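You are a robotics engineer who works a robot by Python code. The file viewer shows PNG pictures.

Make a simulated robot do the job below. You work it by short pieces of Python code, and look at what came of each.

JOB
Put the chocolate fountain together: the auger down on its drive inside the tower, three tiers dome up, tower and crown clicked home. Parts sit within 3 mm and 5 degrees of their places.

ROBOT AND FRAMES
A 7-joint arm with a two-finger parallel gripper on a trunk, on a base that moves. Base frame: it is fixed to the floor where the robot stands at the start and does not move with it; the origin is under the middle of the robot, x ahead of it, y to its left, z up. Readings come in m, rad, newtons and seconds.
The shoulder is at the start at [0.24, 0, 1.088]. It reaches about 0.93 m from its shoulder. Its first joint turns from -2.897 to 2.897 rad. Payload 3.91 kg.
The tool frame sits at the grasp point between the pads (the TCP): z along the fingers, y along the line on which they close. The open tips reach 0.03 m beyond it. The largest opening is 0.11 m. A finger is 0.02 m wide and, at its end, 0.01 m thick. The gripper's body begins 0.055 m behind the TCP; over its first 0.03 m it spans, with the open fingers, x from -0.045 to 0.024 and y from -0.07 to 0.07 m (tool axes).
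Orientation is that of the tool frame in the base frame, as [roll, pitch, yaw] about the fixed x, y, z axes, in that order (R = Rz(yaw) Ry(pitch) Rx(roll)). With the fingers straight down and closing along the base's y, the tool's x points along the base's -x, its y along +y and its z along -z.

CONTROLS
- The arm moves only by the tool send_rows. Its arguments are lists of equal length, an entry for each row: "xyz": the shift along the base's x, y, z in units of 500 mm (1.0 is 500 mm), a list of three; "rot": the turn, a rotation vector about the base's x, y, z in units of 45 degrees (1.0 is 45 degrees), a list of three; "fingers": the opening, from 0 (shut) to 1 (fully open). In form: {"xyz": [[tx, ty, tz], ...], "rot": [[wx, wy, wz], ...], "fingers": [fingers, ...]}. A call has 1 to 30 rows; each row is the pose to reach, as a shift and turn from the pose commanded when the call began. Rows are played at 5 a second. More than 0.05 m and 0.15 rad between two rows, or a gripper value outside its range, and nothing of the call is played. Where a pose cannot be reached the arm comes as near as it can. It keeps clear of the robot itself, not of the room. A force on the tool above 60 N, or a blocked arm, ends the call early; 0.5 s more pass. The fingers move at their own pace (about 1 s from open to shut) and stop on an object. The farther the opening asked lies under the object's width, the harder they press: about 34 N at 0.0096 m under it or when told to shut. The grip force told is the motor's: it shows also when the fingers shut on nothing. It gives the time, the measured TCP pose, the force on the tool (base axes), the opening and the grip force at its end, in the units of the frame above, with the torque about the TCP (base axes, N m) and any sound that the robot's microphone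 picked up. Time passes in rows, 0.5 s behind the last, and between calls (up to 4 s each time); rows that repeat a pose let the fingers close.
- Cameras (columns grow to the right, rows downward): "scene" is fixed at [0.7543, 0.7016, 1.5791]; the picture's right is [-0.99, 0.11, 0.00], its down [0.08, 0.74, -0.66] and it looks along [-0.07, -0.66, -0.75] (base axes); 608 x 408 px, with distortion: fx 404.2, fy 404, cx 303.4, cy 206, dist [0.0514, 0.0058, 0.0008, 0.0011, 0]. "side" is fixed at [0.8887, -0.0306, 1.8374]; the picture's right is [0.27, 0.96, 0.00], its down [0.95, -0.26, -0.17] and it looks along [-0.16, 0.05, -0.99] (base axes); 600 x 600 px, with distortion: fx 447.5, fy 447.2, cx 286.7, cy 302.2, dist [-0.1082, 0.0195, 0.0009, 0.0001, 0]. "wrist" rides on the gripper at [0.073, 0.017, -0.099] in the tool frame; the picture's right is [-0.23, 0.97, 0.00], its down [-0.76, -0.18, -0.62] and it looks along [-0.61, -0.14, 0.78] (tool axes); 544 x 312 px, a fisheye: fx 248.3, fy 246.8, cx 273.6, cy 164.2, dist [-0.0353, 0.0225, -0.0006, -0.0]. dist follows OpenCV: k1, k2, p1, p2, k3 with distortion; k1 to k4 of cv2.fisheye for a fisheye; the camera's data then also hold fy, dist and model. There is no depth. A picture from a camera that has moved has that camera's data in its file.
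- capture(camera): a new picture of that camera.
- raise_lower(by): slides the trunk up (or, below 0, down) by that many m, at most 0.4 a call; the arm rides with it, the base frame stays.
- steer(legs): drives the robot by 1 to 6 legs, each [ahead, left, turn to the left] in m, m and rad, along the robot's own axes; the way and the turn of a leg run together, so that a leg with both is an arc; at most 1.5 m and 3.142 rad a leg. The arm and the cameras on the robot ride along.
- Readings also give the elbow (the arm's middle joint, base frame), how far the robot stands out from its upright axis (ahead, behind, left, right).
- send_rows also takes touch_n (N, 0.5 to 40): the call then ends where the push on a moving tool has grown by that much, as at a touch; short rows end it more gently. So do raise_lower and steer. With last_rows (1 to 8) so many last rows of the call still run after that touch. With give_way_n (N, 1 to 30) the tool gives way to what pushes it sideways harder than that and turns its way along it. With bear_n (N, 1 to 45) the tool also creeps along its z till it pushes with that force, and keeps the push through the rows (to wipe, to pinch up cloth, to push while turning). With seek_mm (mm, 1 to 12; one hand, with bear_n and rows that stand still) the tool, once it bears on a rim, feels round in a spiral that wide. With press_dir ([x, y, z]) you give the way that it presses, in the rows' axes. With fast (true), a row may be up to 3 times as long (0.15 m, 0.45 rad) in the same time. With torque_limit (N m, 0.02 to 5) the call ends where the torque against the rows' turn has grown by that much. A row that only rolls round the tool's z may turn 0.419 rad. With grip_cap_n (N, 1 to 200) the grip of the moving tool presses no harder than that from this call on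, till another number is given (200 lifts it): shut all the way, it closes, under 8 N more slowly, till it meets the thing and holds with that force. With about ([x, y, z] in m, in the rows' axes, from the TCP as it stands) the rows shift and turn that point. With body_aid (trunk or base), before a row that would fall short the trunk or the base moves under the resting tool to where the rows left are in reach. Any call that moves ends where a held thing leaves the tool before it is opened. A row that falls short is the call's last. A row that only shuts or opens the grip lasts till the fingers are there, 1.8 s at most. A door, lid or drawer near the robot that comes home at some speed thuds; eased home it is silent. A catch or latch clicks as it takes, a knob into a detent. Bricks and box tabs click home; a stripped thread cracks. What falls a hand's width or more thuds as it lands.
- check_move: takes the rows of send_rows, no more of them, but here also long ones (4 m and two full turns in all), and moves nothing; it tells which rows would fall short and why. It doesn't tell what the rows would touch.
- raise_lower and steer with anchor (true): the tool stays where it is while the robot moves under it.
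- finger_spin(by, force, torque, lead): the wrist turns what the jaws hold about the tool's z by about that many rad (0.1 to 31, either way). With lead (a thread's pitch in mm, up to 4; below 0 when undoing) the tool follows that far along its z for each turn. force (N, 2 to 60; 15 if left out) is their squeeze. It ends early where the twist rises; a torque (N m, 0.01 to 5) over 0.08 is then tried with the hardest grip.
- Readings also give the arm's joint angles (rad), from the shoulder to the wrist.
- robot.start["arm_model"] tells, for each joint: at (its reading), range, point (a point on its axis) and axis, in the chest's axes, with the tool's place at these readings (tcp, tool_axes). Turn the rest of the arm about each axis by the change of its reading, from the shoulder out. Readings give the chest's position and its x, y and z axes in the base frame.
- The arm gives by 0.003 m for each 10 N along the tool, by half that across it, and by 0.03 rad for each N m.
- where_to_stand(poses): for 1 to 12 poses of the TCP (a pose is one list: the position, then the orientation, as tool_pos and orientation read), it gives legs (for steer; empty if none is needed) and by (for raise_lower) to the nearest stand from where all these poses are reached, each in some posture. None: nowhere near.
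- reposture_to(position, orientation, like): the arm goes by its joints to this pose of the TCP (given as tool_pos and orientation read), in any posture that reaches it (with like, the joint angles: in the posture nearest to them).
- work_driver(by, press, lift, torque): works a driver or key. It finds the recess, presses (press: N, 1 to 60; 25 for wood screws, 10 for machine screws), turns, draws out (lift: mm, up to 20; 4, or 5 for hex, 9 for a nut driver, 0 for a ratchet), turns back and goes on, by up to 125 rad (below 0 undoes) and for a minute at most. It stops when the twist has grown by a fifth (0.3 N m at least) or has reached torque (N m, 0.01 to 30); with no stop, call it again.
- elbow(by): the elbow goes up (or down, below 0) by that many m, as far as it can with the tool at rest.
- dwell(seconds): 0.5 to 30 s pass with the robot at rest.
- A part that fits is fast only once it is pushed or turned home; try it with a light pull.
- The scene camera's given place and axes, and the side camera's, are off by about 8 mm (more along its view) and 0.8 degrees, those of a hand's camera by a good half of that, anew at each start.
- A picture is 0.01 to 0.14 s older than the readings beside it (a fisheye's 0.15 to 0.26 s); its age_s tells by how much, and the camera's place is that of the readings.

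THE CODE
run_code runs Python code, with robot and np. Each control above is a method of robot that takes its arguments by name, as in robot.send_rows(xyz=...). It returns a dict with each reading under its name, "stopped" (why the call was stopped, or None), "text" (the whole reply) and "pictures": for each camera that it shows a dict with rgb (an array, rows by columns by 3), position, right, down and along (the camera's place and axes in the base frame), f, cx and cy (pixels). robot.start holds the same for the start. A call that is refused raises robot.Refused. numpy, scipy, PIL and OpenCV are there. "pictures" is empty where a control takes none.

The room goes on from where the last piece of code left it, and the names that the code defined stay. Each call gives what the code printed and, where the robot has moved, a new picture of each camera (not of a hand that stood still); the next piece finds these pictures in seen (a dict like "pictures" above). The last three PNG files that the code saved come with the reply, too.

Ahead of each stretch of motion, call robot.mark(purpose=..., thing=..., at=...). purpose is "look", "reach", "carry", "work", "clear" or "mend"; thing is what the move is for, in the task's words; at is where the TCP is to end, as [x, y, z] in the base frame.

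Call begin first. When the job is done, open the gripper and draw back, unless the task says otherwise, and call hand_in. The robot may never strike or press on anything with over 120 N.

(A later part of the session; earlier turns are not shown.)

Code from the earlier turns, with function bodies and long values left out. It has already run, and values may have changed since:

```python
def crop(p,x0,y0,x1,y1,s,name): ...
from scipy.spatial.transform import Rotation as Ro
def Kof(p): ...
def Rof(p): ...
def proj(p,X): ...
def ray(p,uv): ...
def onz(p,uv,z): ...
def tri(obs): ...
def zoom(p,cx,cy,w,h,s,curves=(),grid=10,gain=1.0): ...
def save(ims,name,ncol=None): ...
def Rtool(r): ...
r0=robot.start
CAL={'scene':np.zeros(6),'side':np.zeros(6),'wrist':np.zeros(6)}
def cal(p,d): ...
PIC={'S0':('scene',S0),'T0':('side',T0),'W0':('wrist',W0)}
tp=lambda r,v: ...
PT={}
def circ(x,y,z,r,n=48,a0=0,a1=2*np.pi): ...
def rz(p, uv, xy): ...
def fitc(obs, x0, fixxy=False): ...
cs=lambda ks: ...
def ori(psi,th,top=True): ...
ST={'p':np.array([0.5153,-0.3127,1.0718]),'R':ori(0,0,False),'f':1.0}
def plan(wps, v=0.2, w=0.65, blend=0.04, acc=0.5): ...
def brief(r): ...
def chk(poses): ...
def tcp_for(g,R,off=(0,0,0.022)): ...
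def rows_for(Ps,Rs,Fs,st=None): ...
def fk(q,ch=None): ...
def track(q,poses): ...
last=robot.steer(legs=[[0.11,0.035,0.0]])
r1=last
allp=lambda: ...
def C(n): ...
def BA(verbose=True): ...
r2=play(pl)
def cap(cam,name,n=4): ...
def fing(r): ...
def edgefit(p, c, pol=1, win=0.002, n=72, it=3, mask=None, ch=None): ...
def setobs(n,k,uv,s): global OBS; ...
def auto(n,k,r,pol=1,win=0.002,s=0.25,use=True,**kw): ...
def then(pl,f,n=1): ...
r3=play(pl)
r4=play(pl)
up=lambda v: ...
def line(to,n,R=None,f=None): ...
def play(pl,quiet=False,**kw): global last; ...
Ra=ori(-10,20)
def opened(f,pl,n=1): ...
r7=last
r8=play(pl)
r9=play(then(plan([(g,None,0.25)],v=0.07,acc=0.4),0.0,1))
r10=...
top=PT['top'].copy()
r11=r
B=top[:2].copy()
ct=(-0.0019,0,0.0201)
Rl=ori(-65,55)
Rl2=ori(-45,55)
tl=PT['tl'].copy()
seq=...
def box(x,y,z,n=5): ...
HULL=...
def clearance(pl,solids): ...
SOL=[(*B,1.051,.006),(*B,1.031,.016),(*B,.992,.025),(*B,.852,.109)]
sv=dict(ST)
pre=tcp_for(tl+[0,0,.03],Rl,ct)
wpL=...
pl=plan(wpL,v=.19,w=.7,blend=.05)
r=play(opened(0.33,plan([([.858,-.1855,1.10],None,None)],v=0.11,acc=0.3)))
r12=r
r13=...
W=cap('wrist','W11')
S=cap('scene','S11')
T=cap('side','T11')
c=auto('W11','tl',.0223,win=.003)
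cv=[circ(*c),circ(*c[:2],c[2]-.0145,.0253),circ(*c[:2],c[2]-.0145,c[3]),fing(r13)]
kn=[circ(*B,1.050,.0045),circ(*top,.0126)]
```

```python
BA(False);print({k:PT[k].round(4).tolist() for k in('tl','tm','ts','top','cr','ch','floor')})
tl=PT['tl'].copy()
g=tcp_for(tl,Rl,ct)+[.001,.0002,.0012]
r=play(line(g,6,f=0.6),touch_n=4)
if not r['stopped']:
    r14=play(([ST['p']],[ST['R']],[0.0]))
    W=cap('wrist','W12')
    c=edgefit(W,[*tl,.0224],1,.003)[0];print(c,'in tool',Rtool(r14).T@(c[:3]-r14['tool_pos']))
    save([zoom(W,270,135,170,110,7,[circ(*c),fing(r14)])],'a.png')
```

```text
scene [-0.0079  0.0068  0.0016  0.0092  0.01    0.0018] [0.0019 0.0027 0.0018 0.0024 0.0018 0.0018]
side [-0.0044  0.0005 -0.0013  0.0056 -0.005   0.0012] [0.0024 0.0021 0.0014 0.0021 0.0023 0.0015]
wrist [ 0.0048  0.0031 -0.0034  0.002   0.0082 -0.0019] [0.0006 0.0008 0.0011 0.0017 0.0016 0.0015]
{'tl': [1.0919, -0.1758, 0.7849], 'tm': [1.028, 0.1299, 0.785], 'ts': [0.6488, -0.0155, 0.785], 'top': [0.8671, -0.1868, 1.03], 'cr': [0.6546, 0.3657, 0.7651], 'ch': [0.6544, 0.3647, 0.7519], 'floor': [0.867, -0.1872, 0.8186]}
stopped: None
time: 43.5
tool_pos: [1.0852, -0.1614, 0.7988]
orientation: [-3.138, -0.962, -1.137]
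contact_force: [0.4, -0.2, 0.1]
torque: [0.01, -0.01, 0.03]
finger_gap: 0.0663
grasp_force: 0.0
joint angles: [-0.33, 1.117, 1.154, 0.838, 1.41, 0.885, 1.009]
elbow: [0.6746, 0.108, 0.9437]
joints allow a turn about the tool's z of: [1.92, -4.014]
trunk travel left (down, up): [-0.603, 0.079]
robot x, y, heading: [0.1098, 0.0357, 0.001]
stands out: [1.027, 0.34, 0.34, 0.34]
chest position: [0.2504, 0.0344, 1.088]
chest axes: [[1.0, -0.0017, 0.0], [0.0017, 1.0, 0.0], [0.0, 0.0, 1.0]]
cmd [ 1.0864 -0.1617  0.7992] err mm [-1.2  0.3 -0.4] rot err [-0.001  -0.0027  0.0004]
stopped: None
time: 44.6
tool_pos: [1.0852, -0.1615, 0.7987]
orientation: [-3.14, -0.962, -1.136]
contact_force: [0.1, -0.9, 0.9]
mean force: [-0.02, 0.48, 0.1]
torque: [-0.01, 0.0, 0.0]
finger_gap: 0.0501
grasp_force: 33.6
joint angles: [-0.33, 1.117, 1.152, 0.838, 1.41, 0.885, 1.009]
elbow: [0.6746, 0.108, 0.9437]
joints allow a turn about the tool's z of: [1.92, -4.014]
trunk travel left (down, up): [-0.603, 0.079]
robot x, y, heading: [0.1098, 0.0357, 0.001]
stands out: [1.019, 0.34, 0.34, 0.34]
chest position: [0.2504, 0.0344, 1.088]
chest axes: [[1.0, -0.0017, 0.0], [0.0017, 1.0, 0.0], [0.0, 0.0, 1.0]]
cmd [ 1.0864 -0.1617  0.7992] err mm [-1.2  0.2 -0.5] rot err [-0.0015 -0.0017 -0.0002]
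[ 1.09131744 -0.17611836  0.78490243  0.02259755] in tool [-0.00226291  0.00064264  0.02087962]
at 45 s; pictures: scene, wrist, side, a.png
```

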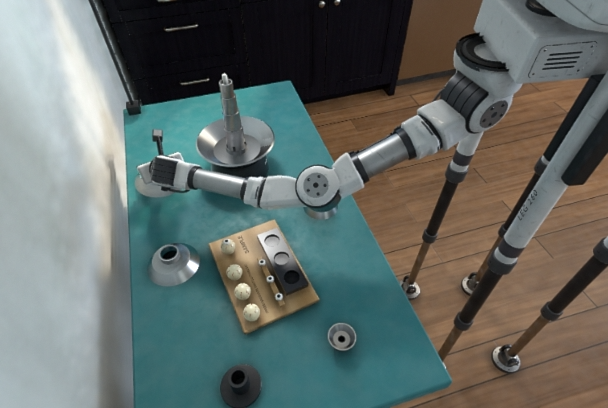

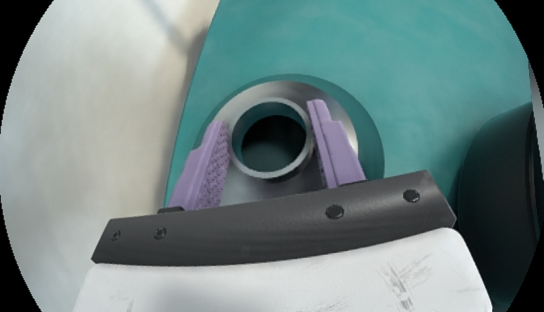

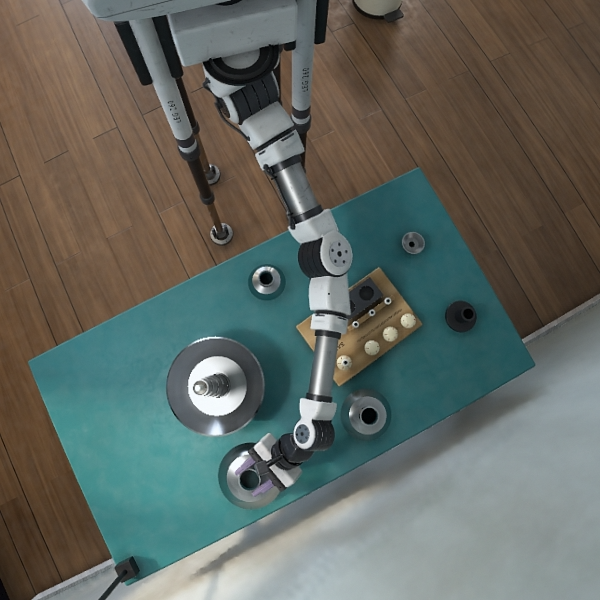

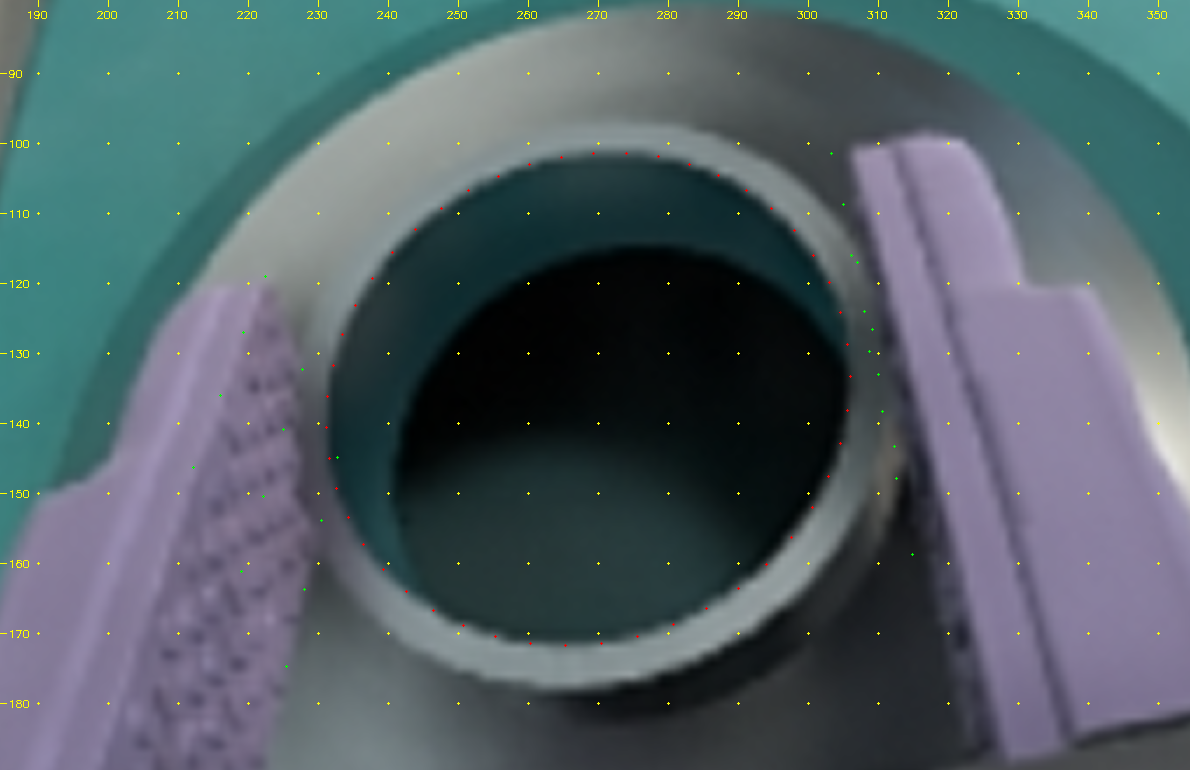

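```python
cL=np.array([-0.0023,0.0003,0.0209]);B=PT['top'][:2].copy();top=PT['top'].copy();Rl2=ori(-50,55)
robot.mark(purpose="carry",thing="large tier",at=tcp_for([*B,.912],Rl2,cL).tolist())
Rm_=ori(-56,55)
pl=plan([(ST['p']+[0,0,.14],None,None),(tcp_for([1.005,-.182,1.128],Rm_,cL),Rm_,None),(tcp_for([*B,1.128],Rl2,cL),Rl2,None),(tcp_for([*B,1.031],Rl2,cL),None,None)],v=.16,blend=.03,acc=.9)
print(np.array([p+R@cL for p,R in zip(pl[0],pl[1])]).round(3)[-14:])
r15=play(pl)
W=cap('wrist','W13')
def held(r,cT,rad,W):
    X=tp(r,cT);c=edgefit(W,[*X,rad],1,.002);print('held',c[0].round(4),c[1].round(1),c[2:],'in tool',(Rtool(r).T@(c[0][:3]-r['tool_pos'])).round(4));return c[0]
c=held(r15,cL,.0224,W)
save([zoom(W,270,135,130,110,8,[circ(*c),circ(*top,.0126),circ(*top,.015)])],'a.png')
```

```text
[[ 1.042 -0.18   1.042]
 [ 1.03  -0.18   1.071]
 [ 1.018 -0.181  1.099]
 [ 1.001 -0.182  1.12 ]
 [ 0.975 -0.183  1.128]
 [ 0.945 -0.184  1.128]
 [ 0.914 -0.185  1.128]
 [ 0.885 -0.186  1.126]
 [ 0.87  -0.187  1.111]
 [ 0.867 -0.187  1.084]
 [ 0.867 -0.187  1.061]
 [ 0.867 -0.187  1.044]
 [ 0.867 -0.187  1.034]
 [ 0.867 -0.187  1.031]]
stopped: None
time: 49.8
tool_pos: [0.8564, -0.1757, 1.044]
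orientation: [3.141, -0.961, -0.871]
contact_force: [1.0, -0.3, -0.7]
torque: [0.03, 0.02, 0.02]
finger_gap: 0.0501
grasp_force: 34.2
joint angles: [-0.819, 1.431, 1.285, 2.124, 1.946, 1.009, -0.476]
elbow: [0.6181, 0.27, 1.0494]
joints allow a turn about the tool's z of: [3.84, -3.316]
trunk travel left (down, up): [-0.603, 0.079]
robot x, y, heading: [0.1098, 0.0357, 0.001]
stands out: [0.792, 0.34, 0.34, 0.34]
chest position: [0.2505, 0.0343, 1.0879]
chest axes: [[1.0, -0.0017, -0.0001], [0.0017, 1.0, 0.0001], [0.0001, -0.0001, 1.0]]
cmd [ 0.8572 -0.1745  1.0449] err mm [-0.8 -1.2 -0.9] rot err [-0.001  -0.0004  0.0012]
held [ 0.8677 -0.1866  1.0301  0.0225] [267.4 134.4] (69, 5.56358679635059e-05) in tool [-0.0024 -0.0016  0.0207]
at 50 s; pictures: scene, wrist, side, a.png
```

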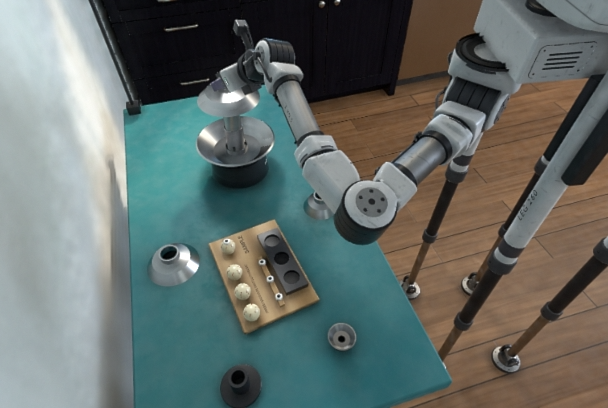

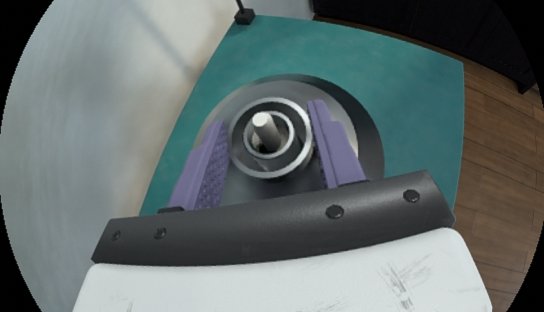

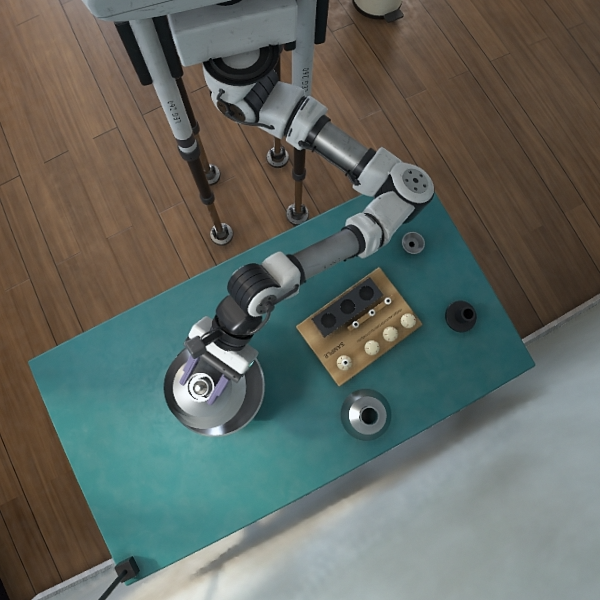

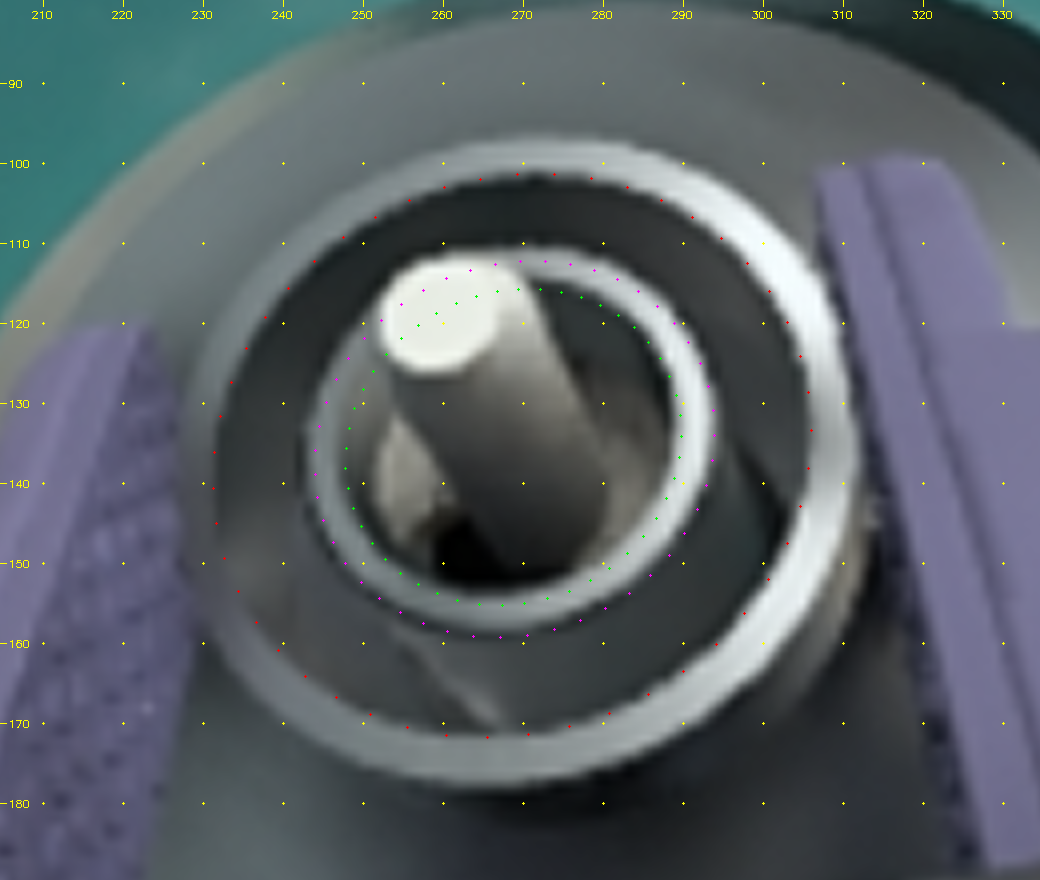

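```python
t=edgefit(W,[*top,.0126],1,.0015);print(t);d=t[0][:2]-c[:2];print('offset mm',d*1e3)
assert np.linalg.norm(d)<.003
xy=ST['p'][:2]+d
r=play(plan([([*xy,0.985],None,None)],v=.07,acc=.5))
if not r['stopped']:
    r16=play(line([*xy,0.920],14),touch_n=5)
    print('collar top',tp(r16,cL))
```

```text
(array([ 0.86801713, -0.18732107,  1.03002369,  0.01279837]), array([267.53466719, 133.29834614]), 60, 7.192396432142197e-05)
offset mm [ 0.36144538 -0.696567  ]
stopped: None
time: 51.4
tool_pos: [0.8559, -0.1752, 0.983]
orientation: [3.141, -0.961, -0.873]
contact_force: [-0.2, 0.2, -0.7]
torque: [0.0, 0.01, 0.0]
finger_gap: 0.0501
grasp_force: 33.7
joint angles: [-0.848, 1.333, 1.401, 2.145, 2.077, 0.955, -0.469]
elbow: [0.6089, 0.2711, 1.0069]
joints allow a turn about the tool's z of: [4.363, -2.967]
trunk travel left (down, up): [-0.603, 0.079]
robot x, y, heading: [0.1098, 0.0357, 0.001]
stands out: [0.792, 0.34, 0.34, 0.34]
chest position: [0.2505, 0.0344, 1.0879]
chest axes: [[1.0, -0.0017, -0.0001], [0.0017, 1.0, 0.0], [0.0001, 0.0, 1.0]]
cmd [ 0.8575 -0.1752  0.985 ] err mm [-1.6 -0.  -2. ] rot err [-0.001  -0.0004 -0.0008]
stopped: stopped in row 14: the force on the tool changed by as much as was asked; the commanded pose now lies on the row's line, as far along as the tool got
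time: 54.7
tool_pos: [0.8568, -0.1753, 0.93]
orientation: [-3.141, -0.96, -0.873]
contact_force: [1.1, 0.7, 0.5]
torque: [-0.04, -0.05, -0.01]
finger_gap: 0.0497
grasp_force: 33.5
joint angles: [-0.873, 1.243, 1.503, 2.138, 2.19, 0.902, -0.447]
elbow: [0.5996, 0.271, 0.973]
joints allow a turn about the tool's z of: [4.712, -3.142]
trunk travel left (down, up): [-0.603, 0.079]
robot x, y, heading: [0.1098, 0.0357, 0.001]
stands out: [0.793, 0.34, 0.34, 0.34]
chest position: [0.2503, 0.0344, 1.0878]
chest axes: [[1.0, -0.0017, 0.0002], [0.0017, 1.0, -0.0001], [-0.0002, 0.0001, 1.0]]
stopped in row 14: the force on the tool changed by as much as was asked; the commanded pose now lies on the row's line, as far along as the tool got
cmd [ 0.8575 -0.1752  0.93  ] err mm [-0.7 -0.1  0. ] rot err [ 0.0002 -0.0003  0.0002]
collar top [ 0.86673298 -0.18759336  0.91612919]
at 55 s; pictures: scene, wrist, side
```

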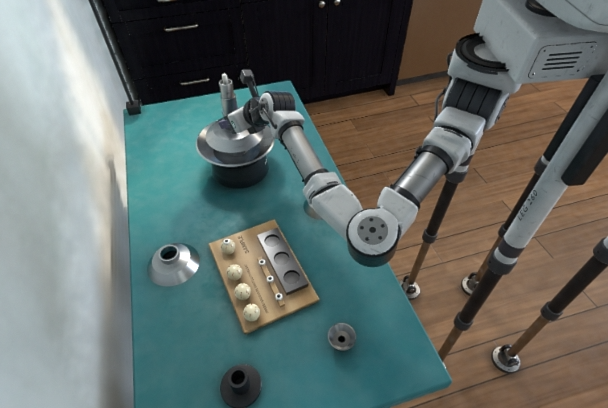

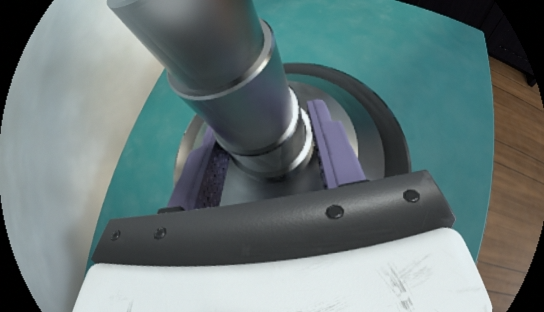

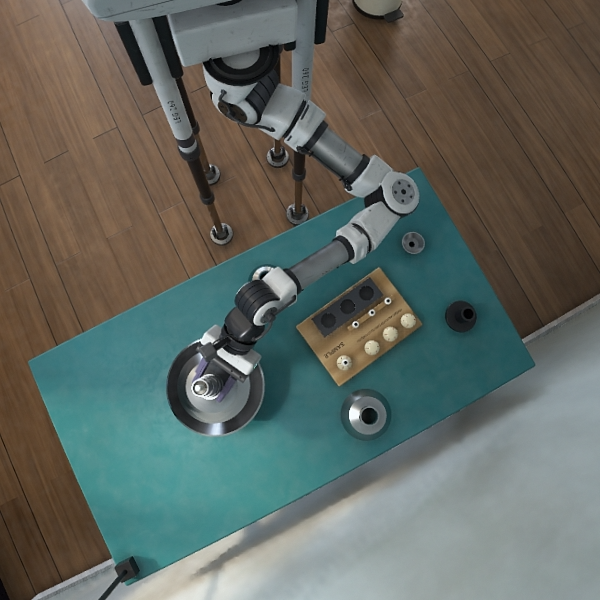

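```python
SOL=[(*B,1.051,.006),(*B,1.031,.016),(*B,.993,.019),(*B,.948,.022),(*B,.893,.055),(*B,.872,.079),(*B,.852,.109)]
tm=PT['tm'].copy();Rm=Rl2
out=ST['p']-Rl2[:,2]*.052+[0,0,.004]
pre=tcp_for(tm+[0,0,.03],Rm,ct)
wpM=[(out+[.012,.06,.004],None,None),(pre+[0,0,.06],Rm,.62),(pre,None,None)]
sv=dict(ST);ST['f']=.66;p1=opened(.66,plan([(out,None,None)],v=.12,acc=.3));ST['p']=out;p2=plan(wpM,v=.19,blend=.04,acc=.7);ST.update(sv)
print(clearance(p1,SOL),clearance(p2,SOL+[(.894,.111,.79,.02),(.87,.19,.785,.02)]))
seq=[(out,Rl2),(pre,Rm),(tcp_for(tm,Rm,ct),Rm),(tcp_for([*B,1.125],Rm,ct),Rm),(tcp_for([*B,.96],Rm,ct),Rm)]
_=track(last['joint angles'],seq);chk(seq)
```

```text
[12 14 15 20 24] [ 23  24  33  48  57  66  74  92 114 106 104  93  75  60  56]
[ 0.83  -0.143  0.964] [-0.98  1.29  1.45  2.25  2.08  0.94 -0.43] elbow [0.57 0.3  0.99] wrist [ 0.72 -0.01  1.08] d 0.375 
[1.018 0.142 0.828] [-1.03  1.15  1.37  1.26  1.31  0.93  0.94] elbow [0.55 0.3  0.95] wrist [0.91 0.27 0.95] d 0.624 
[1.018 0.142 0.798] [-1.02  1.1   1.38  1.21  1.31  0.91  0.99] elbow [0.55 0.29 0.93] wrist [0.91 0.27 0.92] d 0.632 
[ 0.857 -0.175  1.138] [-0.83  1.72  1.2   2.03  1.67  0.95 -0.48] elbow [0.61 0.27 1.15] wrist [ 0.75 -0.05  1.26] d 0.441 
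[ 0.857 -0.175  0.973] [-0.87  1.48  1.51  2.14  2.07  0.8  -0.56] elbow [0.61 0.29 1.06] wrist [ 0.75 -0.05  1.09] d 0.407 
every row is in reach
at 55 s; pictures: scene, wrist, side
```

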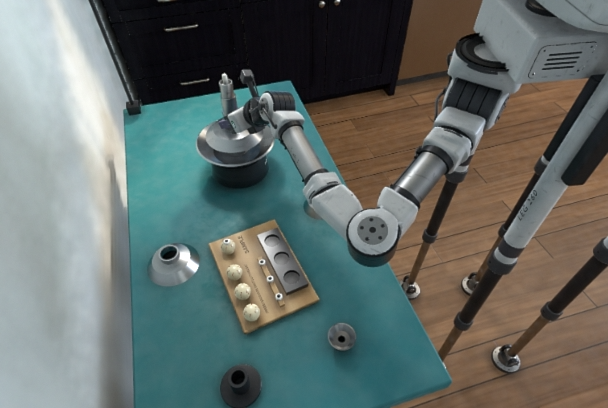

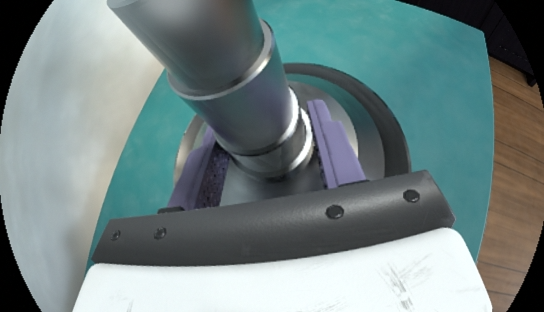

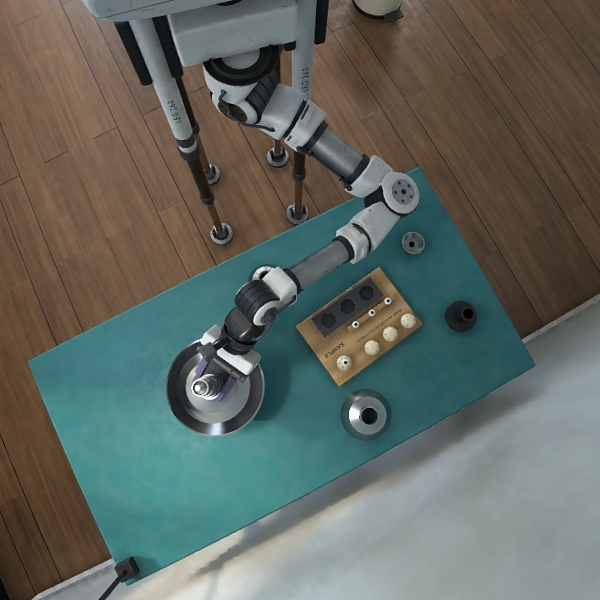

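```python
robot.mark(purpose="clear",thing="large tier",at=out.tolist())
r=play(p1);r17=r;cap('wrist','W14',1)
if not r['stopped']:
    robot.mark(purpose="reach",thing="middle tier",at=tcp_for(tm,Rm,ct).tolist())
    r18=play(p2)
    W=cap('wrist','W15');S=cap('scene','S15');T=cap('side','T15')
    c=auto('W15','tm',.019,win=.003)
    z=.9161;cv=[circ(*B,z,.0257),circ(*B,z-.0233,.054),circ(*B,z-.047,.0776)]
    save([zoom(S,233,122,90,104,8,cv),zoom(T,212,386,100,104,8,cv)],'a.png')
    save([zoom(C('W14'),280,105,240,200,4,cv)],'b.png')
```

```text
stopped: None
time: 56.6
tool_pos: [0.8297, -0.1428, 0.9636]
orientation: [-3.138, -0.962, -0.873]
contact_force: [0.7, -0.2, -0.8]
torque: [-0.04, -0.03, 0.02]
finger_gap: 0.0728
grasp_force: 0.0
joint angles: [-0.984, 1.285, 1.45, 2.253, 2.091, 0.942, -0.435]
elbow: [0.5744, 0.3049, 0.9918]
joints allow a turn about the tool's z of: [4.712, -2.967]
trunk travel left (down, up): [-0.603, 0.079]
robot x, y, heading: [0.1098, 0.0357, 0.001]
stands out: [0.774, 0.34, 0.342, 0.34]
chest position: [0.2504, 0.0344, 1.0879]
chest axes: [[1.0, -0.0017, 0.0], [0.0017, 1.0, 0.0], [0.0, 0.0, 1.0]]
cmd [ 0.8301 -0.1425  0.9638] err mm [-0.4 -0.3 -0.2] rot err [-0.0003 -0.0029  0.0026]
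stopped: None
time: 60.0
tool_pos: [1.0174, 0.1425, 0.8271]
orientation: [3.14, -0.965, -0.873]
contact_force: [-0.9, -0.4, -0.1]
torque: [0.0, 0.0, -0.01]
finger_gap: 0.0696
grasp_force: 0.1
joint angles: [-1.033, 1.126, 1.349, 1.26, 1.337, 0.941, 0.937]
elbow: [0.5475, 0.2974, 0.9384]
joints allow a turn about the tool's z of: [2.094, -4.887]
trunk travel left (down, up): [-0.603, 0.079]
robot x, y, heading: [0.1098, 0.0357, 0.001]
stands out: [0.961, 0.34, 0.34, 0.34]
chest position: [0.2504, 0.0344, 1.0879]
chest axes: [[1.0, -0.0017, 0.0], [0.0017, 1.0, 0.0], [0.0, 0.0, 1.0]]
cmd [1.0181 0.1417 0.8281] err mm [-0.7  0.8 -1. ] rot err [-0.0045 -0.0026 -0.0016]
W15 tm [1.0278 0.128  0.785  0.0194] [277.17 148.43] 70 0.01 []
at 60 s; pictures: scene, wrist, side, a.png, b.png
```

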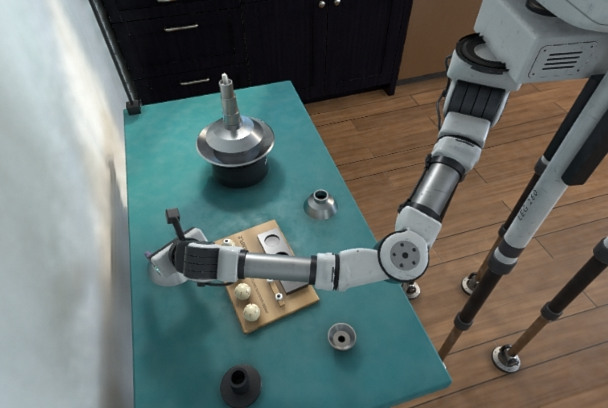

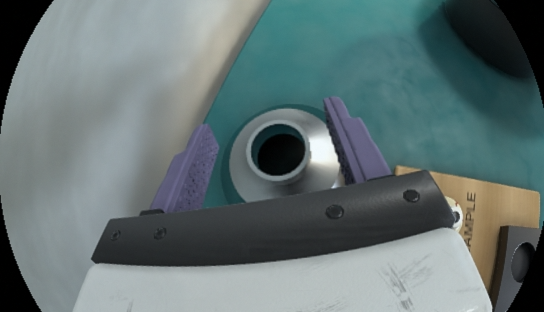

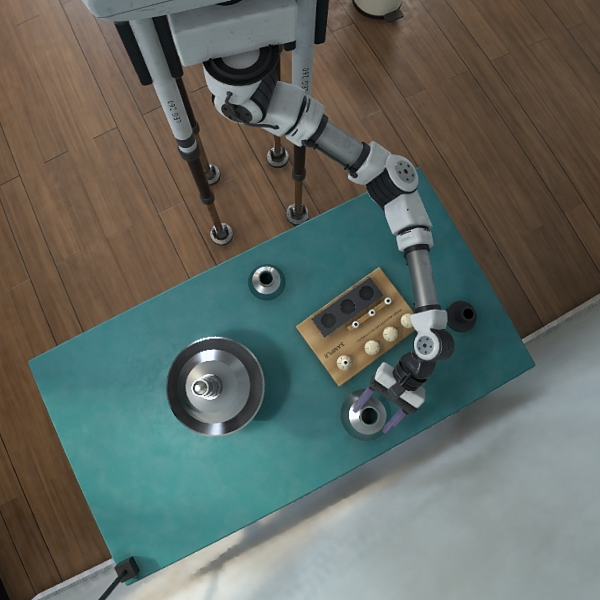

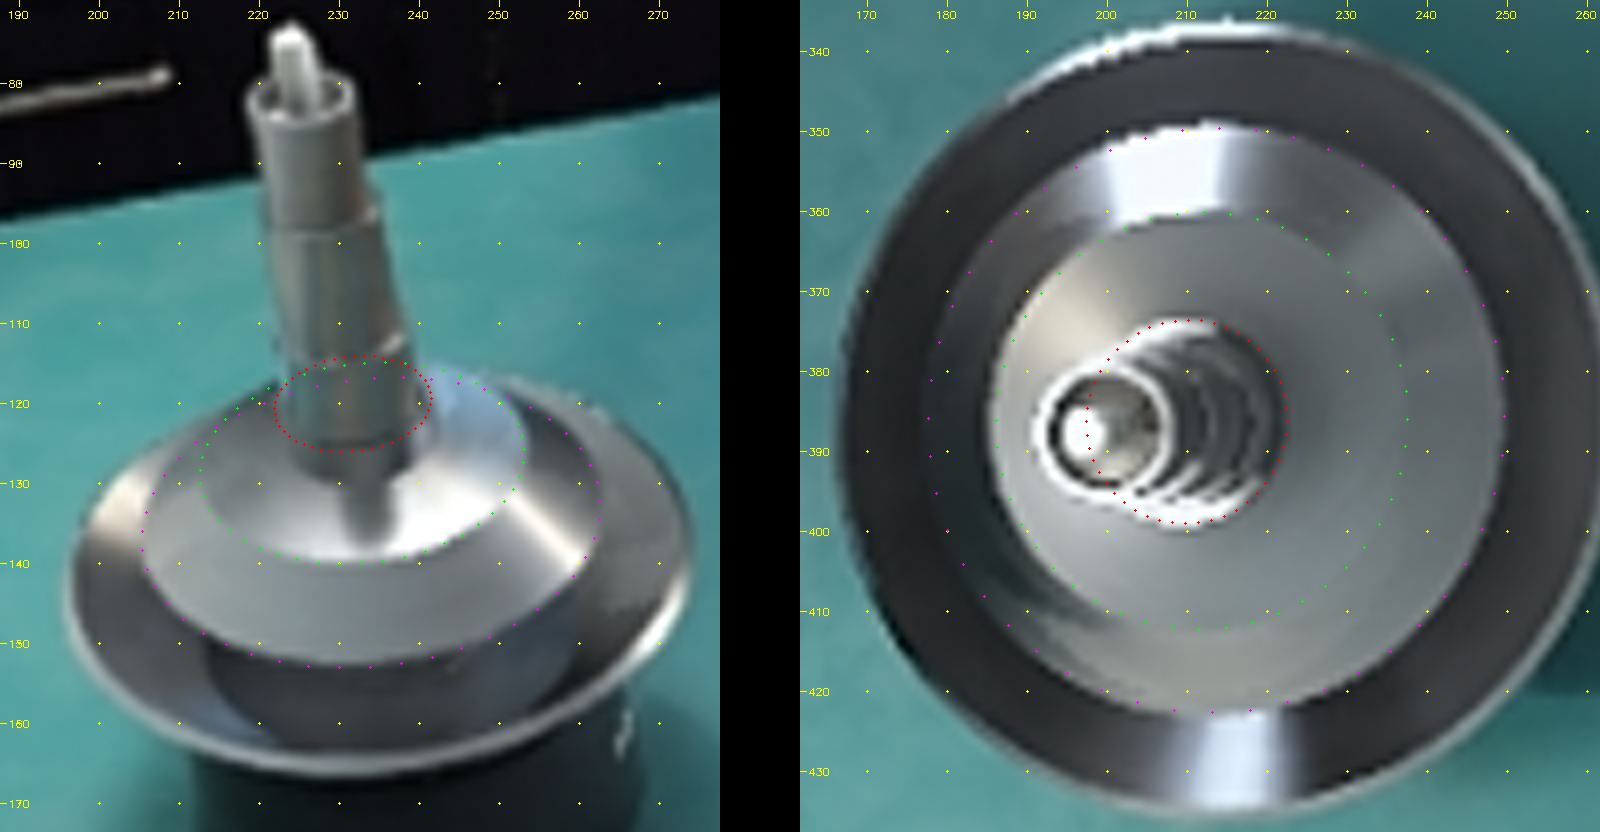

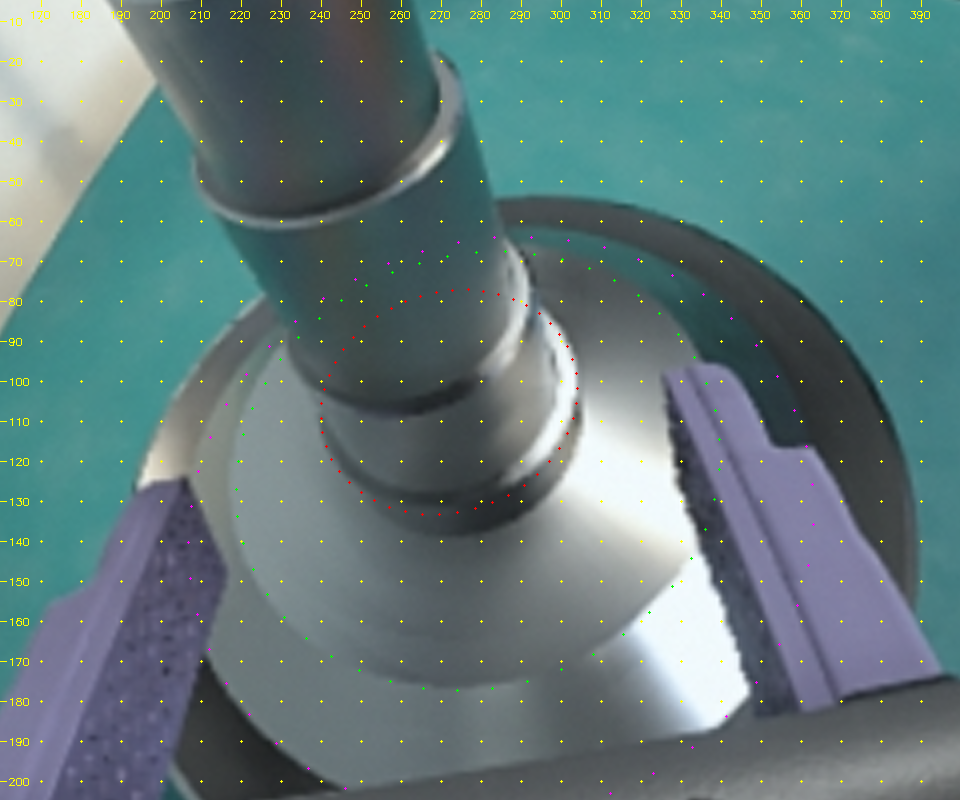

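```python
pairs=[(r0,'W0'),(r1,'W1'),(r2,'W2'),(r3,'W3'),(r4,'W4'),(r7,'W5'),(r8,'W6'),(r9,'W7'),(r10,'W8'),(r11,'W9'),(r12,'W10'),(r13,'W11'),(r14,'W12'),(r15,'W13'),(r17,'W14'),(r18,'W15')]
hp=np.array([Rtool(r).T@(PIC[n][1]['position']-r['tool_pos']) for r,n in pairs]);hR=Ro.from_matrix([Rof(PIC[n][1])@Rtool(r) for r,n in pairs])
print(hp.mean(0),hp.std(0),(hR*hR.mean().inv()).as_rotvec().std(0))
HP=hp.mean(0);HR=hR.mean().as_matrix()
def CW(n,r):
    p=dict(PIC[n][1]);p['position']=tp(r,HP);p['right'],p['down'],p['along']=HR@Rtool(r).T;return cal(p,CAL['wrist'])
held(r14,cL,.0224,CW('W12',r14));held(r15,cL,.0224,CW('W13',r15))
print(edgefit(CW('W13',r15),[*top,.0126],1,.0015)[0],edgefit(CW('W5',r7),[*top,.0126],1,.0015)[0],edgefit(CW('W11',r13),[*tl,.0224],1,.002)[0])
c=edgefit(CW('W15',r18),[*tm,.0193],1,.003)[0];print(c)
```

```text
[ 0.07324873  0.01720474 -0.09860419] [0.00084602 0.00086353 0.00050022] [0.00106929 0.00114886 0.00095614]
held [ 1.0924 -0.1761  0.7849  0.0227] [267.4 134.5] (72, 6.996622399903394e-05) in tool [-0.002  -0.0003  0.0213]
held [ 0.8672 -0.188   1.0301  0.0227] [267.4 134.4] (69, 5.416203145089547e-05) in tool [-0.002  -0.0004  0.0213]
[ 0.86753918 -0.18866816  1.03002369  0.01288365] [ 0.86642159 -0.18680078  1.03002369  0.01282577] [ 1.09084088 -0.17626178  0.78490243  0.02251545]
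[1.02815659 0.12892307 0.78502748 0.01933715]
at 60 s; pictures: none, as the robot has not moved
```

```python
tm=np.array([1.0281,0.1292,0.785])
g=tcp_for(tm,Rm,ct)+[.0008,-.0003,.001]
r=play(line(g,6,f=0.55),touch_n=4)
assert not r['stopped']
r19=play(([ST['p']],[ST['R']],[0.0]))
cap('wrist','W16',1);c=edgefit(CW('W16',r19),[*tm,.0194],1,.003)[0];cM=Rtool(r19).T@(c[:3]-r19['tool_pos']);print(c,cM)
assert .041<r19['finger_gap']<.047 and np.linalg.norm(cM-ct)<.003
B=np.array([.8671,-.1873]);top=np.r_[B,1.030]
robot.mark(purpose="carry",thing="middle tier",at=tcp_for([*B,.965],Rm,cM).tolist())
pl=plan([(ST['p']+[0,0,.09],None,None),(tcp_for([.915,-.095,1.125],Rm,cM),None,None),(tcp_for([*B,1.125],Rm,cM)+[.0006,0,0],None,None),(tcp_for([*B,1.056],Rm,cM)+[.0006,0,0],None,None)],v=.17,blend=.03,acc=.9)
print(np.array([p+R@cM for p,R in zip(pl[0],pl[1])]).round(3)[-10:])
r20=play(pl)
cap('wrist','W17');W=CW('W17',r20);c=held(r20,cM,.0194,W)
save([zoom(W,270,135,130,110,8,[circ(*c),circ(*top,.0128),circ(*top,.015),circ(*B,1.0495,.0045),circ(*c[:2],c[2]-.018,c[3])])],'a.png')
```

```text
stopped: None
time: 61.6
tool_pos: [1.018, 0.1394, 0.7985]
orientation: [3.14, -0.965, -0.872]
contact_force: [0.8, -0.8, -0.2]
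torque: [-0.03, 0.01, 0.04]
finger_gap: 0.0609
grasp_force: 0.1
joint angles: [-1.019, 1.087, 1.356, 1.218, 1.339, 0.923, 0.988]
elbow: [0.5478, 0.2903, 0.926]
joints allow a turn about the tool's z of: [1.92, -5.061]
trunk travel left (down, up): [-0.603, 0.079]
robot x, y, heading: [0.1098, 0.0357, 0.001]
stands out: [0.958, 0.34, 0.34, 0.34]
chest position: [0.2505, 0.0344, 1.0879]
chest axes: [[1.0, -0.0017, -0.0001], [0.0017, 1.0, 0.0], [0.0001, 0.0, 1.0]]
cmd [1.019  0.1407 0.7991] err mm [-1.  -1.3 -0.6] rot err [-0.0045 -0.0026 -0.0006]
stopped: None
time: 62.8
tool_pos: [1.018, 0.1394, 0.7988]
orientation: [3.14, -0.965, -0.873]
contact_force: [-0.2, -0.3, 0.6]
mean force: [-0.05, -0.03, 0.04]
torque: [-0.02, -0.05, 0.04]
finger_gap: 0.0439
grasp_force: 34.0
joint angles: [-1.019, 1.087, 1.356, 1.218, 1.34, 0.923, 0.988]
elbow: [0.5478, 0.2903, 0.926]
joints allow a turn about the tool's z of: [1.92, -5.061]
trunk travel left (down, up): [-0.603, 0.079]
robot x, y, heading: [0.1098, 0.0357, 0.001]
stands out: [0.952, 0.34, 0.34, 0.34]
chest position: [0.2504, 0.0344, 1.0879]
chest axes: [[1.0, -0.0017, 0.0], [0.0017, 1.0, 0.0], [0.0, 0.0, 1.0]]
cmd [1.019  0.1407 0.7991] err mm [-1.  -1.3 -0.3] rot err [-0.0045 -0.0026 -0.0016]
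[1.0282502  0.12757424 0.785      0.01956639] [-0.00243423 -0.00028891  0.02072067]
[[ 0.932 -0.062  1.088]
 [ 0.921 -0.084  1.111]
 [ 0.908 -0.109  1.123]
 [ 0.893 -0.138  1.125]
 [ 0.878 -0.167  1.124]
 [ 0.869 -0.184  1.111]
 [ 0.868 -0.187  1.089]
 [ 0.868 -0.187  1.071]
 [ 0.868 -0.187  1.06 ]
 [ 0.868 -0.187  1.056]]
stopped: None
time: 67.8
tool_pos: [0.8567, -0.1767, 1.0696]
orientation: [3.14, -0.965, -0.873]
contact_force: [0.4, 0.2, -0.5]
torque: [0.03, -0.02, -0.03]
finger_gap: 0.0439
grasp_force: 33.6
joint angles: [-0.864, 1.686, 1.361, 2.105, 1.813, 0.817, -0.552]
elbow: [0.6109, 0.2806, 1.1355]
joints allow a turn about the tool's z of: [3.665, -3.316]
trunk travel left (down, up): [-0.603, 0.079]
robot x, y, heading: [0.1098, 0.0357, 0.001]
stands out: [0.791, 0.34, 0.34, 0.34]
chest position: [0.2505, 0.0343, 1.0879]
chest axes: [[1.0, -0.0017, -0.0001], [0.0017, 1.0, 0.0001], [0.0001, -0.0001, 1.0]]
cmd [ 0.8575 -0.1756  1.0699] err mm [-0.8 -1.1 -0.3] rot err [-0.0045 -0.0026 -0.0016]
held [ 0.867  -0.1886  1.0558  0.0196] [267.6 135.4] (62, 6.235801388119384e-05) in tool [-0.0024 -0.0003  0.0208]
at 68 s; pictures: scene, wrist, side, a.png
```

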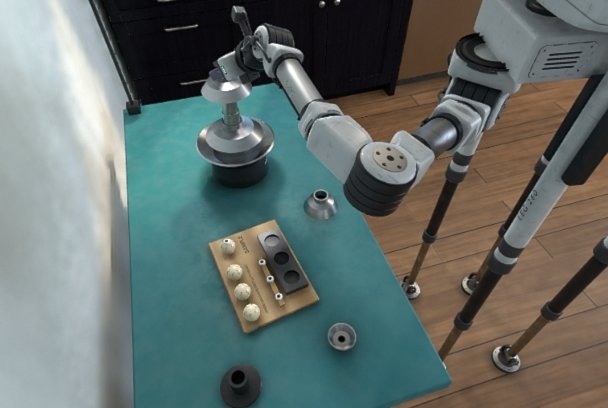

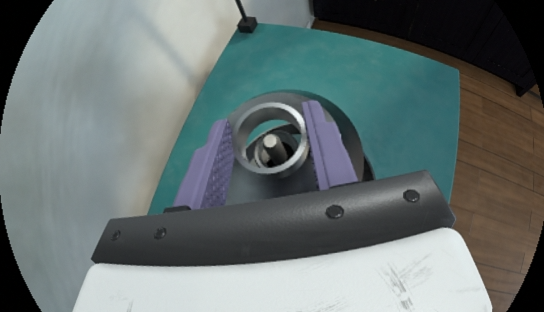

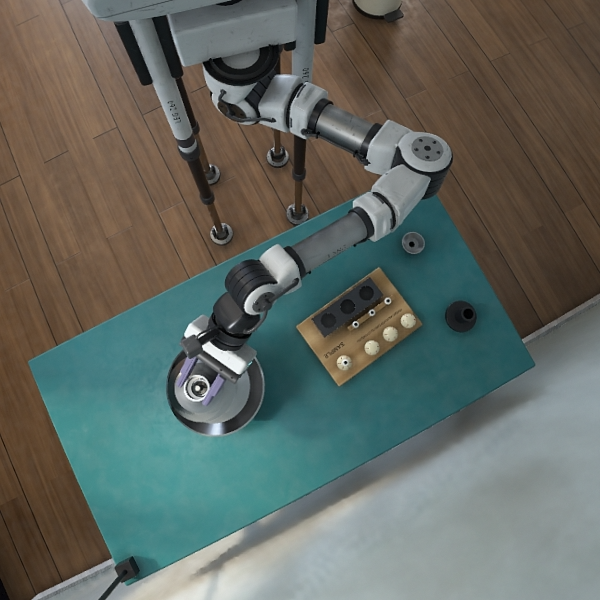

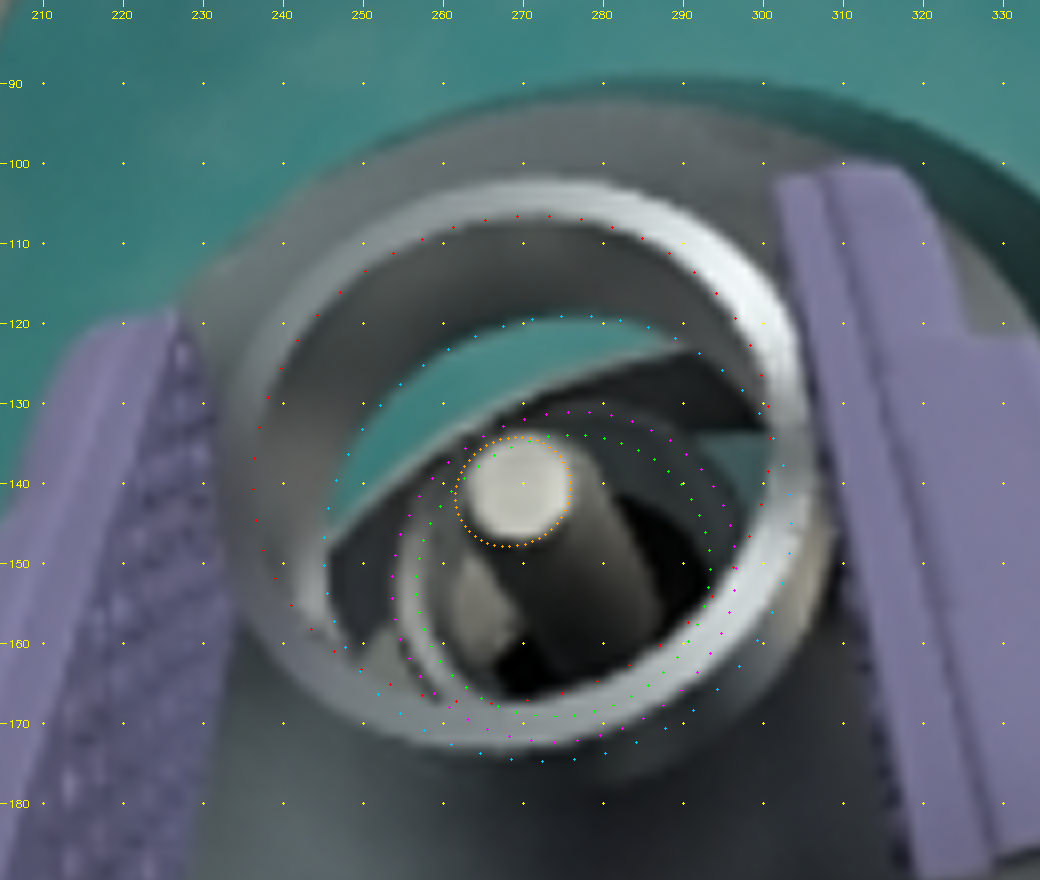

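```python
r21=play(line([ST['p'][0]+.0002,ST['p'][1]+.0003,0.972],20),touch_n=5)
print('collar top',tp(r21,cM))
```

```text
stopped: stopped in row 20: the force on the tool changed by as much as was asked; the commanded pose now lies on the row's line, as far along as the tool got
time: 72.4
tool_pos: [0.8565, -0.176, 0.9801]
orientation: [-3.141, -0.966, -0.873]
contact_force: [0.3, -0.7, 1.0]
torque: [-0.01, 0.0, 0.02]
finger_gap: 0.0439
grasp_force: 34.1
joint angles: [-0.871, 1.539, 1.525, 2.143, 2.058, 0.761, -0.6]
elbow: [0.6082, 0.2876, 1.0806]
joints allow a turn about the tool's z of: [4.363, -3.142]
trunk travel left (down, up): [-0.603, 0.08]
robot x, y, heading: [0.1098, 0.0357, 0.001]
stands out: [0.791, 0.34, 0.34, 0.34]
chest position: [0.2503, 0.0344, 1.0879]
chest axes: [[1.0, -0.0017, 0.0001], [0.0017, 1.0, 0.0], [-0.0001, 0.0, 1.0]]
stopped in row 20: the force on the tool changed by as much as was asked; the commanded pose now lies on the row's line, as far along as the tool got
cmd [ 0.8576 -0.1753  0.9801] err mm [-1.1 -0.7 -0. ] rot err [-0.0044 -0.0042  0.0002]
collar top [ 0.86679344 -0.18780685  0.966316  ]
at 72 s; pictures: scene, wrist, side
```

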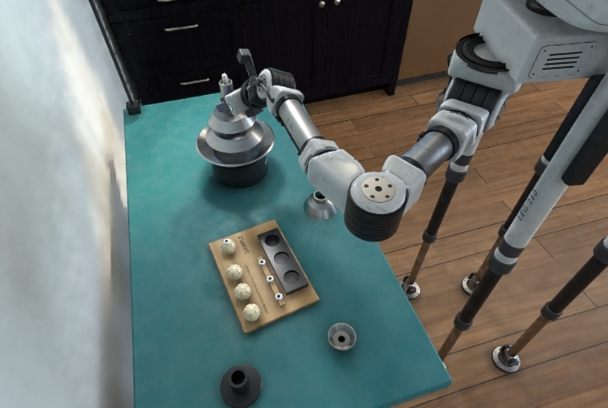

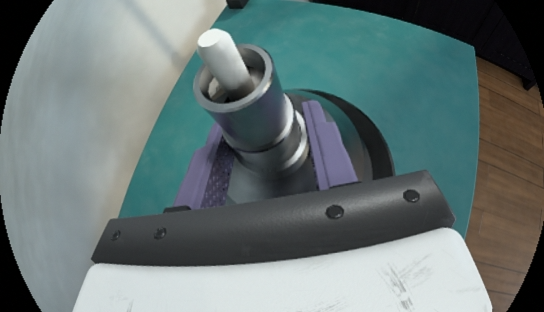

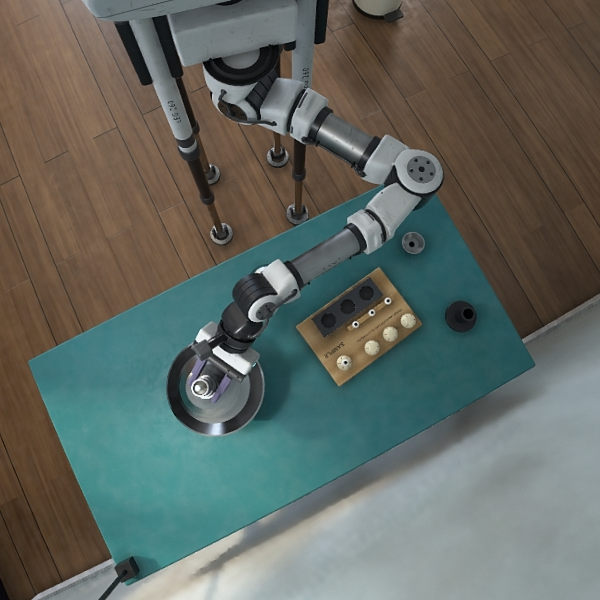

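```python
SOL=[(*B,1.051,.006),(*B,1.031,.016),(*B,.993,.019),(*B,.943,.045),(*B,.922,.063),(*B,.872,.079),(*B,.852,.109)]
ts=PT['ts'].copy();Rs_=ori(-50,0);cs_=(0,0,0.0188)
out=ST['p']-Rl2[:,2]*.05+[0,0,.004]
pre=tcp_for(ts+[0,0,.03],Rs_,cs_)
wpS=[(out+[-.03,.03,0],ori(-50,50),None),(pre+[0,0,.06],Rs_,.56),(pre,None,None)]
sv=dict(ST);ST['f']=.60;p1=opened(.60,plan([(out,None,None)],v=.12,acc=.3));ST['p']=out;p2=plan(wpS,v=.18,blend=.04,acc=.7);ST.update(sv)
print(clearance(p1,SOL),clearance(p2,SOL))
seq=[(out,Rl2),(pre+[0,0,.06],Rs_),(tcp_for(ts,Rs_,cs_),Rs_),(tcp_for([.78,-.12,1.125],Rs_,cs_),Rs_),(tcp_for([*B,1.125],Rs_,cs_),Rs_),(tcp_for([*B,1.01],Rs_,cs_),Rs_),([*B,1.1],Rs_),([.654,.365,.775],Rs_),([*B,1.12],Rs_)]
_=track(last['joint angles'],seq);chk(seq)
```

```text
[12 14 14 21 25] [ 28  37  52  63  69  84  96 104 121 135 128 119 109 106]
[ 0.831 -0.144  1.013] [-0.98  1.59  1.46  2.23  1.93  0.78 -0.56] elbow [0.58 0.31 1.1 ] wrist [ 0.72 -0.02  1.13] d 0.379 
[ 0.649 -0.015  0.894] [-1.07  1.88  1.64  2.47  1.43  1.29 -0.5 ] elbow [0.55 0.32 1.19] wrist [ 0.65 -0.02  1.1 ] d 0.303 
[ 0.649 -0.015  0.804] [-0.98  1.76  1.92  2.44  1.72  1.2  -0.58] elbow [0.58 0.31 1.14] wrist [ 0.65 -0.02  1.01] d 0.313 
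[ 0.78  -0.12   1.144] [-0.66  2.11  1.33  1.71  1.    1.71 -0.29] elbow [0.61 0.19 1.28] wrist [ 0.78 -0.12  1.35] d 0.526 
[ 0.867 -0.187  1.144] [-0.31  2.08  1.51  1.28  1.1   1.76 -0.16] elbow [0.66 0.1  1.26] wrist [ 0.87 -0.19  1.35] d 0.620 
[ 0.867 -0.187  1.029] [-0.36  1.94  1.6   1.47  1.2   1.58 -0.23] elbow [0.68 0.12 1.22] wrist [ 0.87 -0.19  1.23] d 0.581 
[ 0.867 -0.187  1.1  ] [-0.34  2.03  1.54  1.37  1.13  1.69 -0.19] elbow [0.67 0.11 1.25] wrist [ 0.87 -0.19  1.3 ] d 0.603 
[0.654 0.365 0.775] [-1.76  1.64  1.91  1.95  1.63  1.23  0.68] elbow [0.31 0.39 1.1 ] wrist [0.65 0.36 0.98] d 0.462 
[ 0.867 -0.187  1.12 ] [-0.33  2.05  1.53  1.33  1.11  1.72 -0.17] elbow [0.66 0.1  1.26] wrist [ 0.87 -0.19  1.32] d 0.611 
every row is in reach
at 72 s; pictures: scene, wrist, side
```

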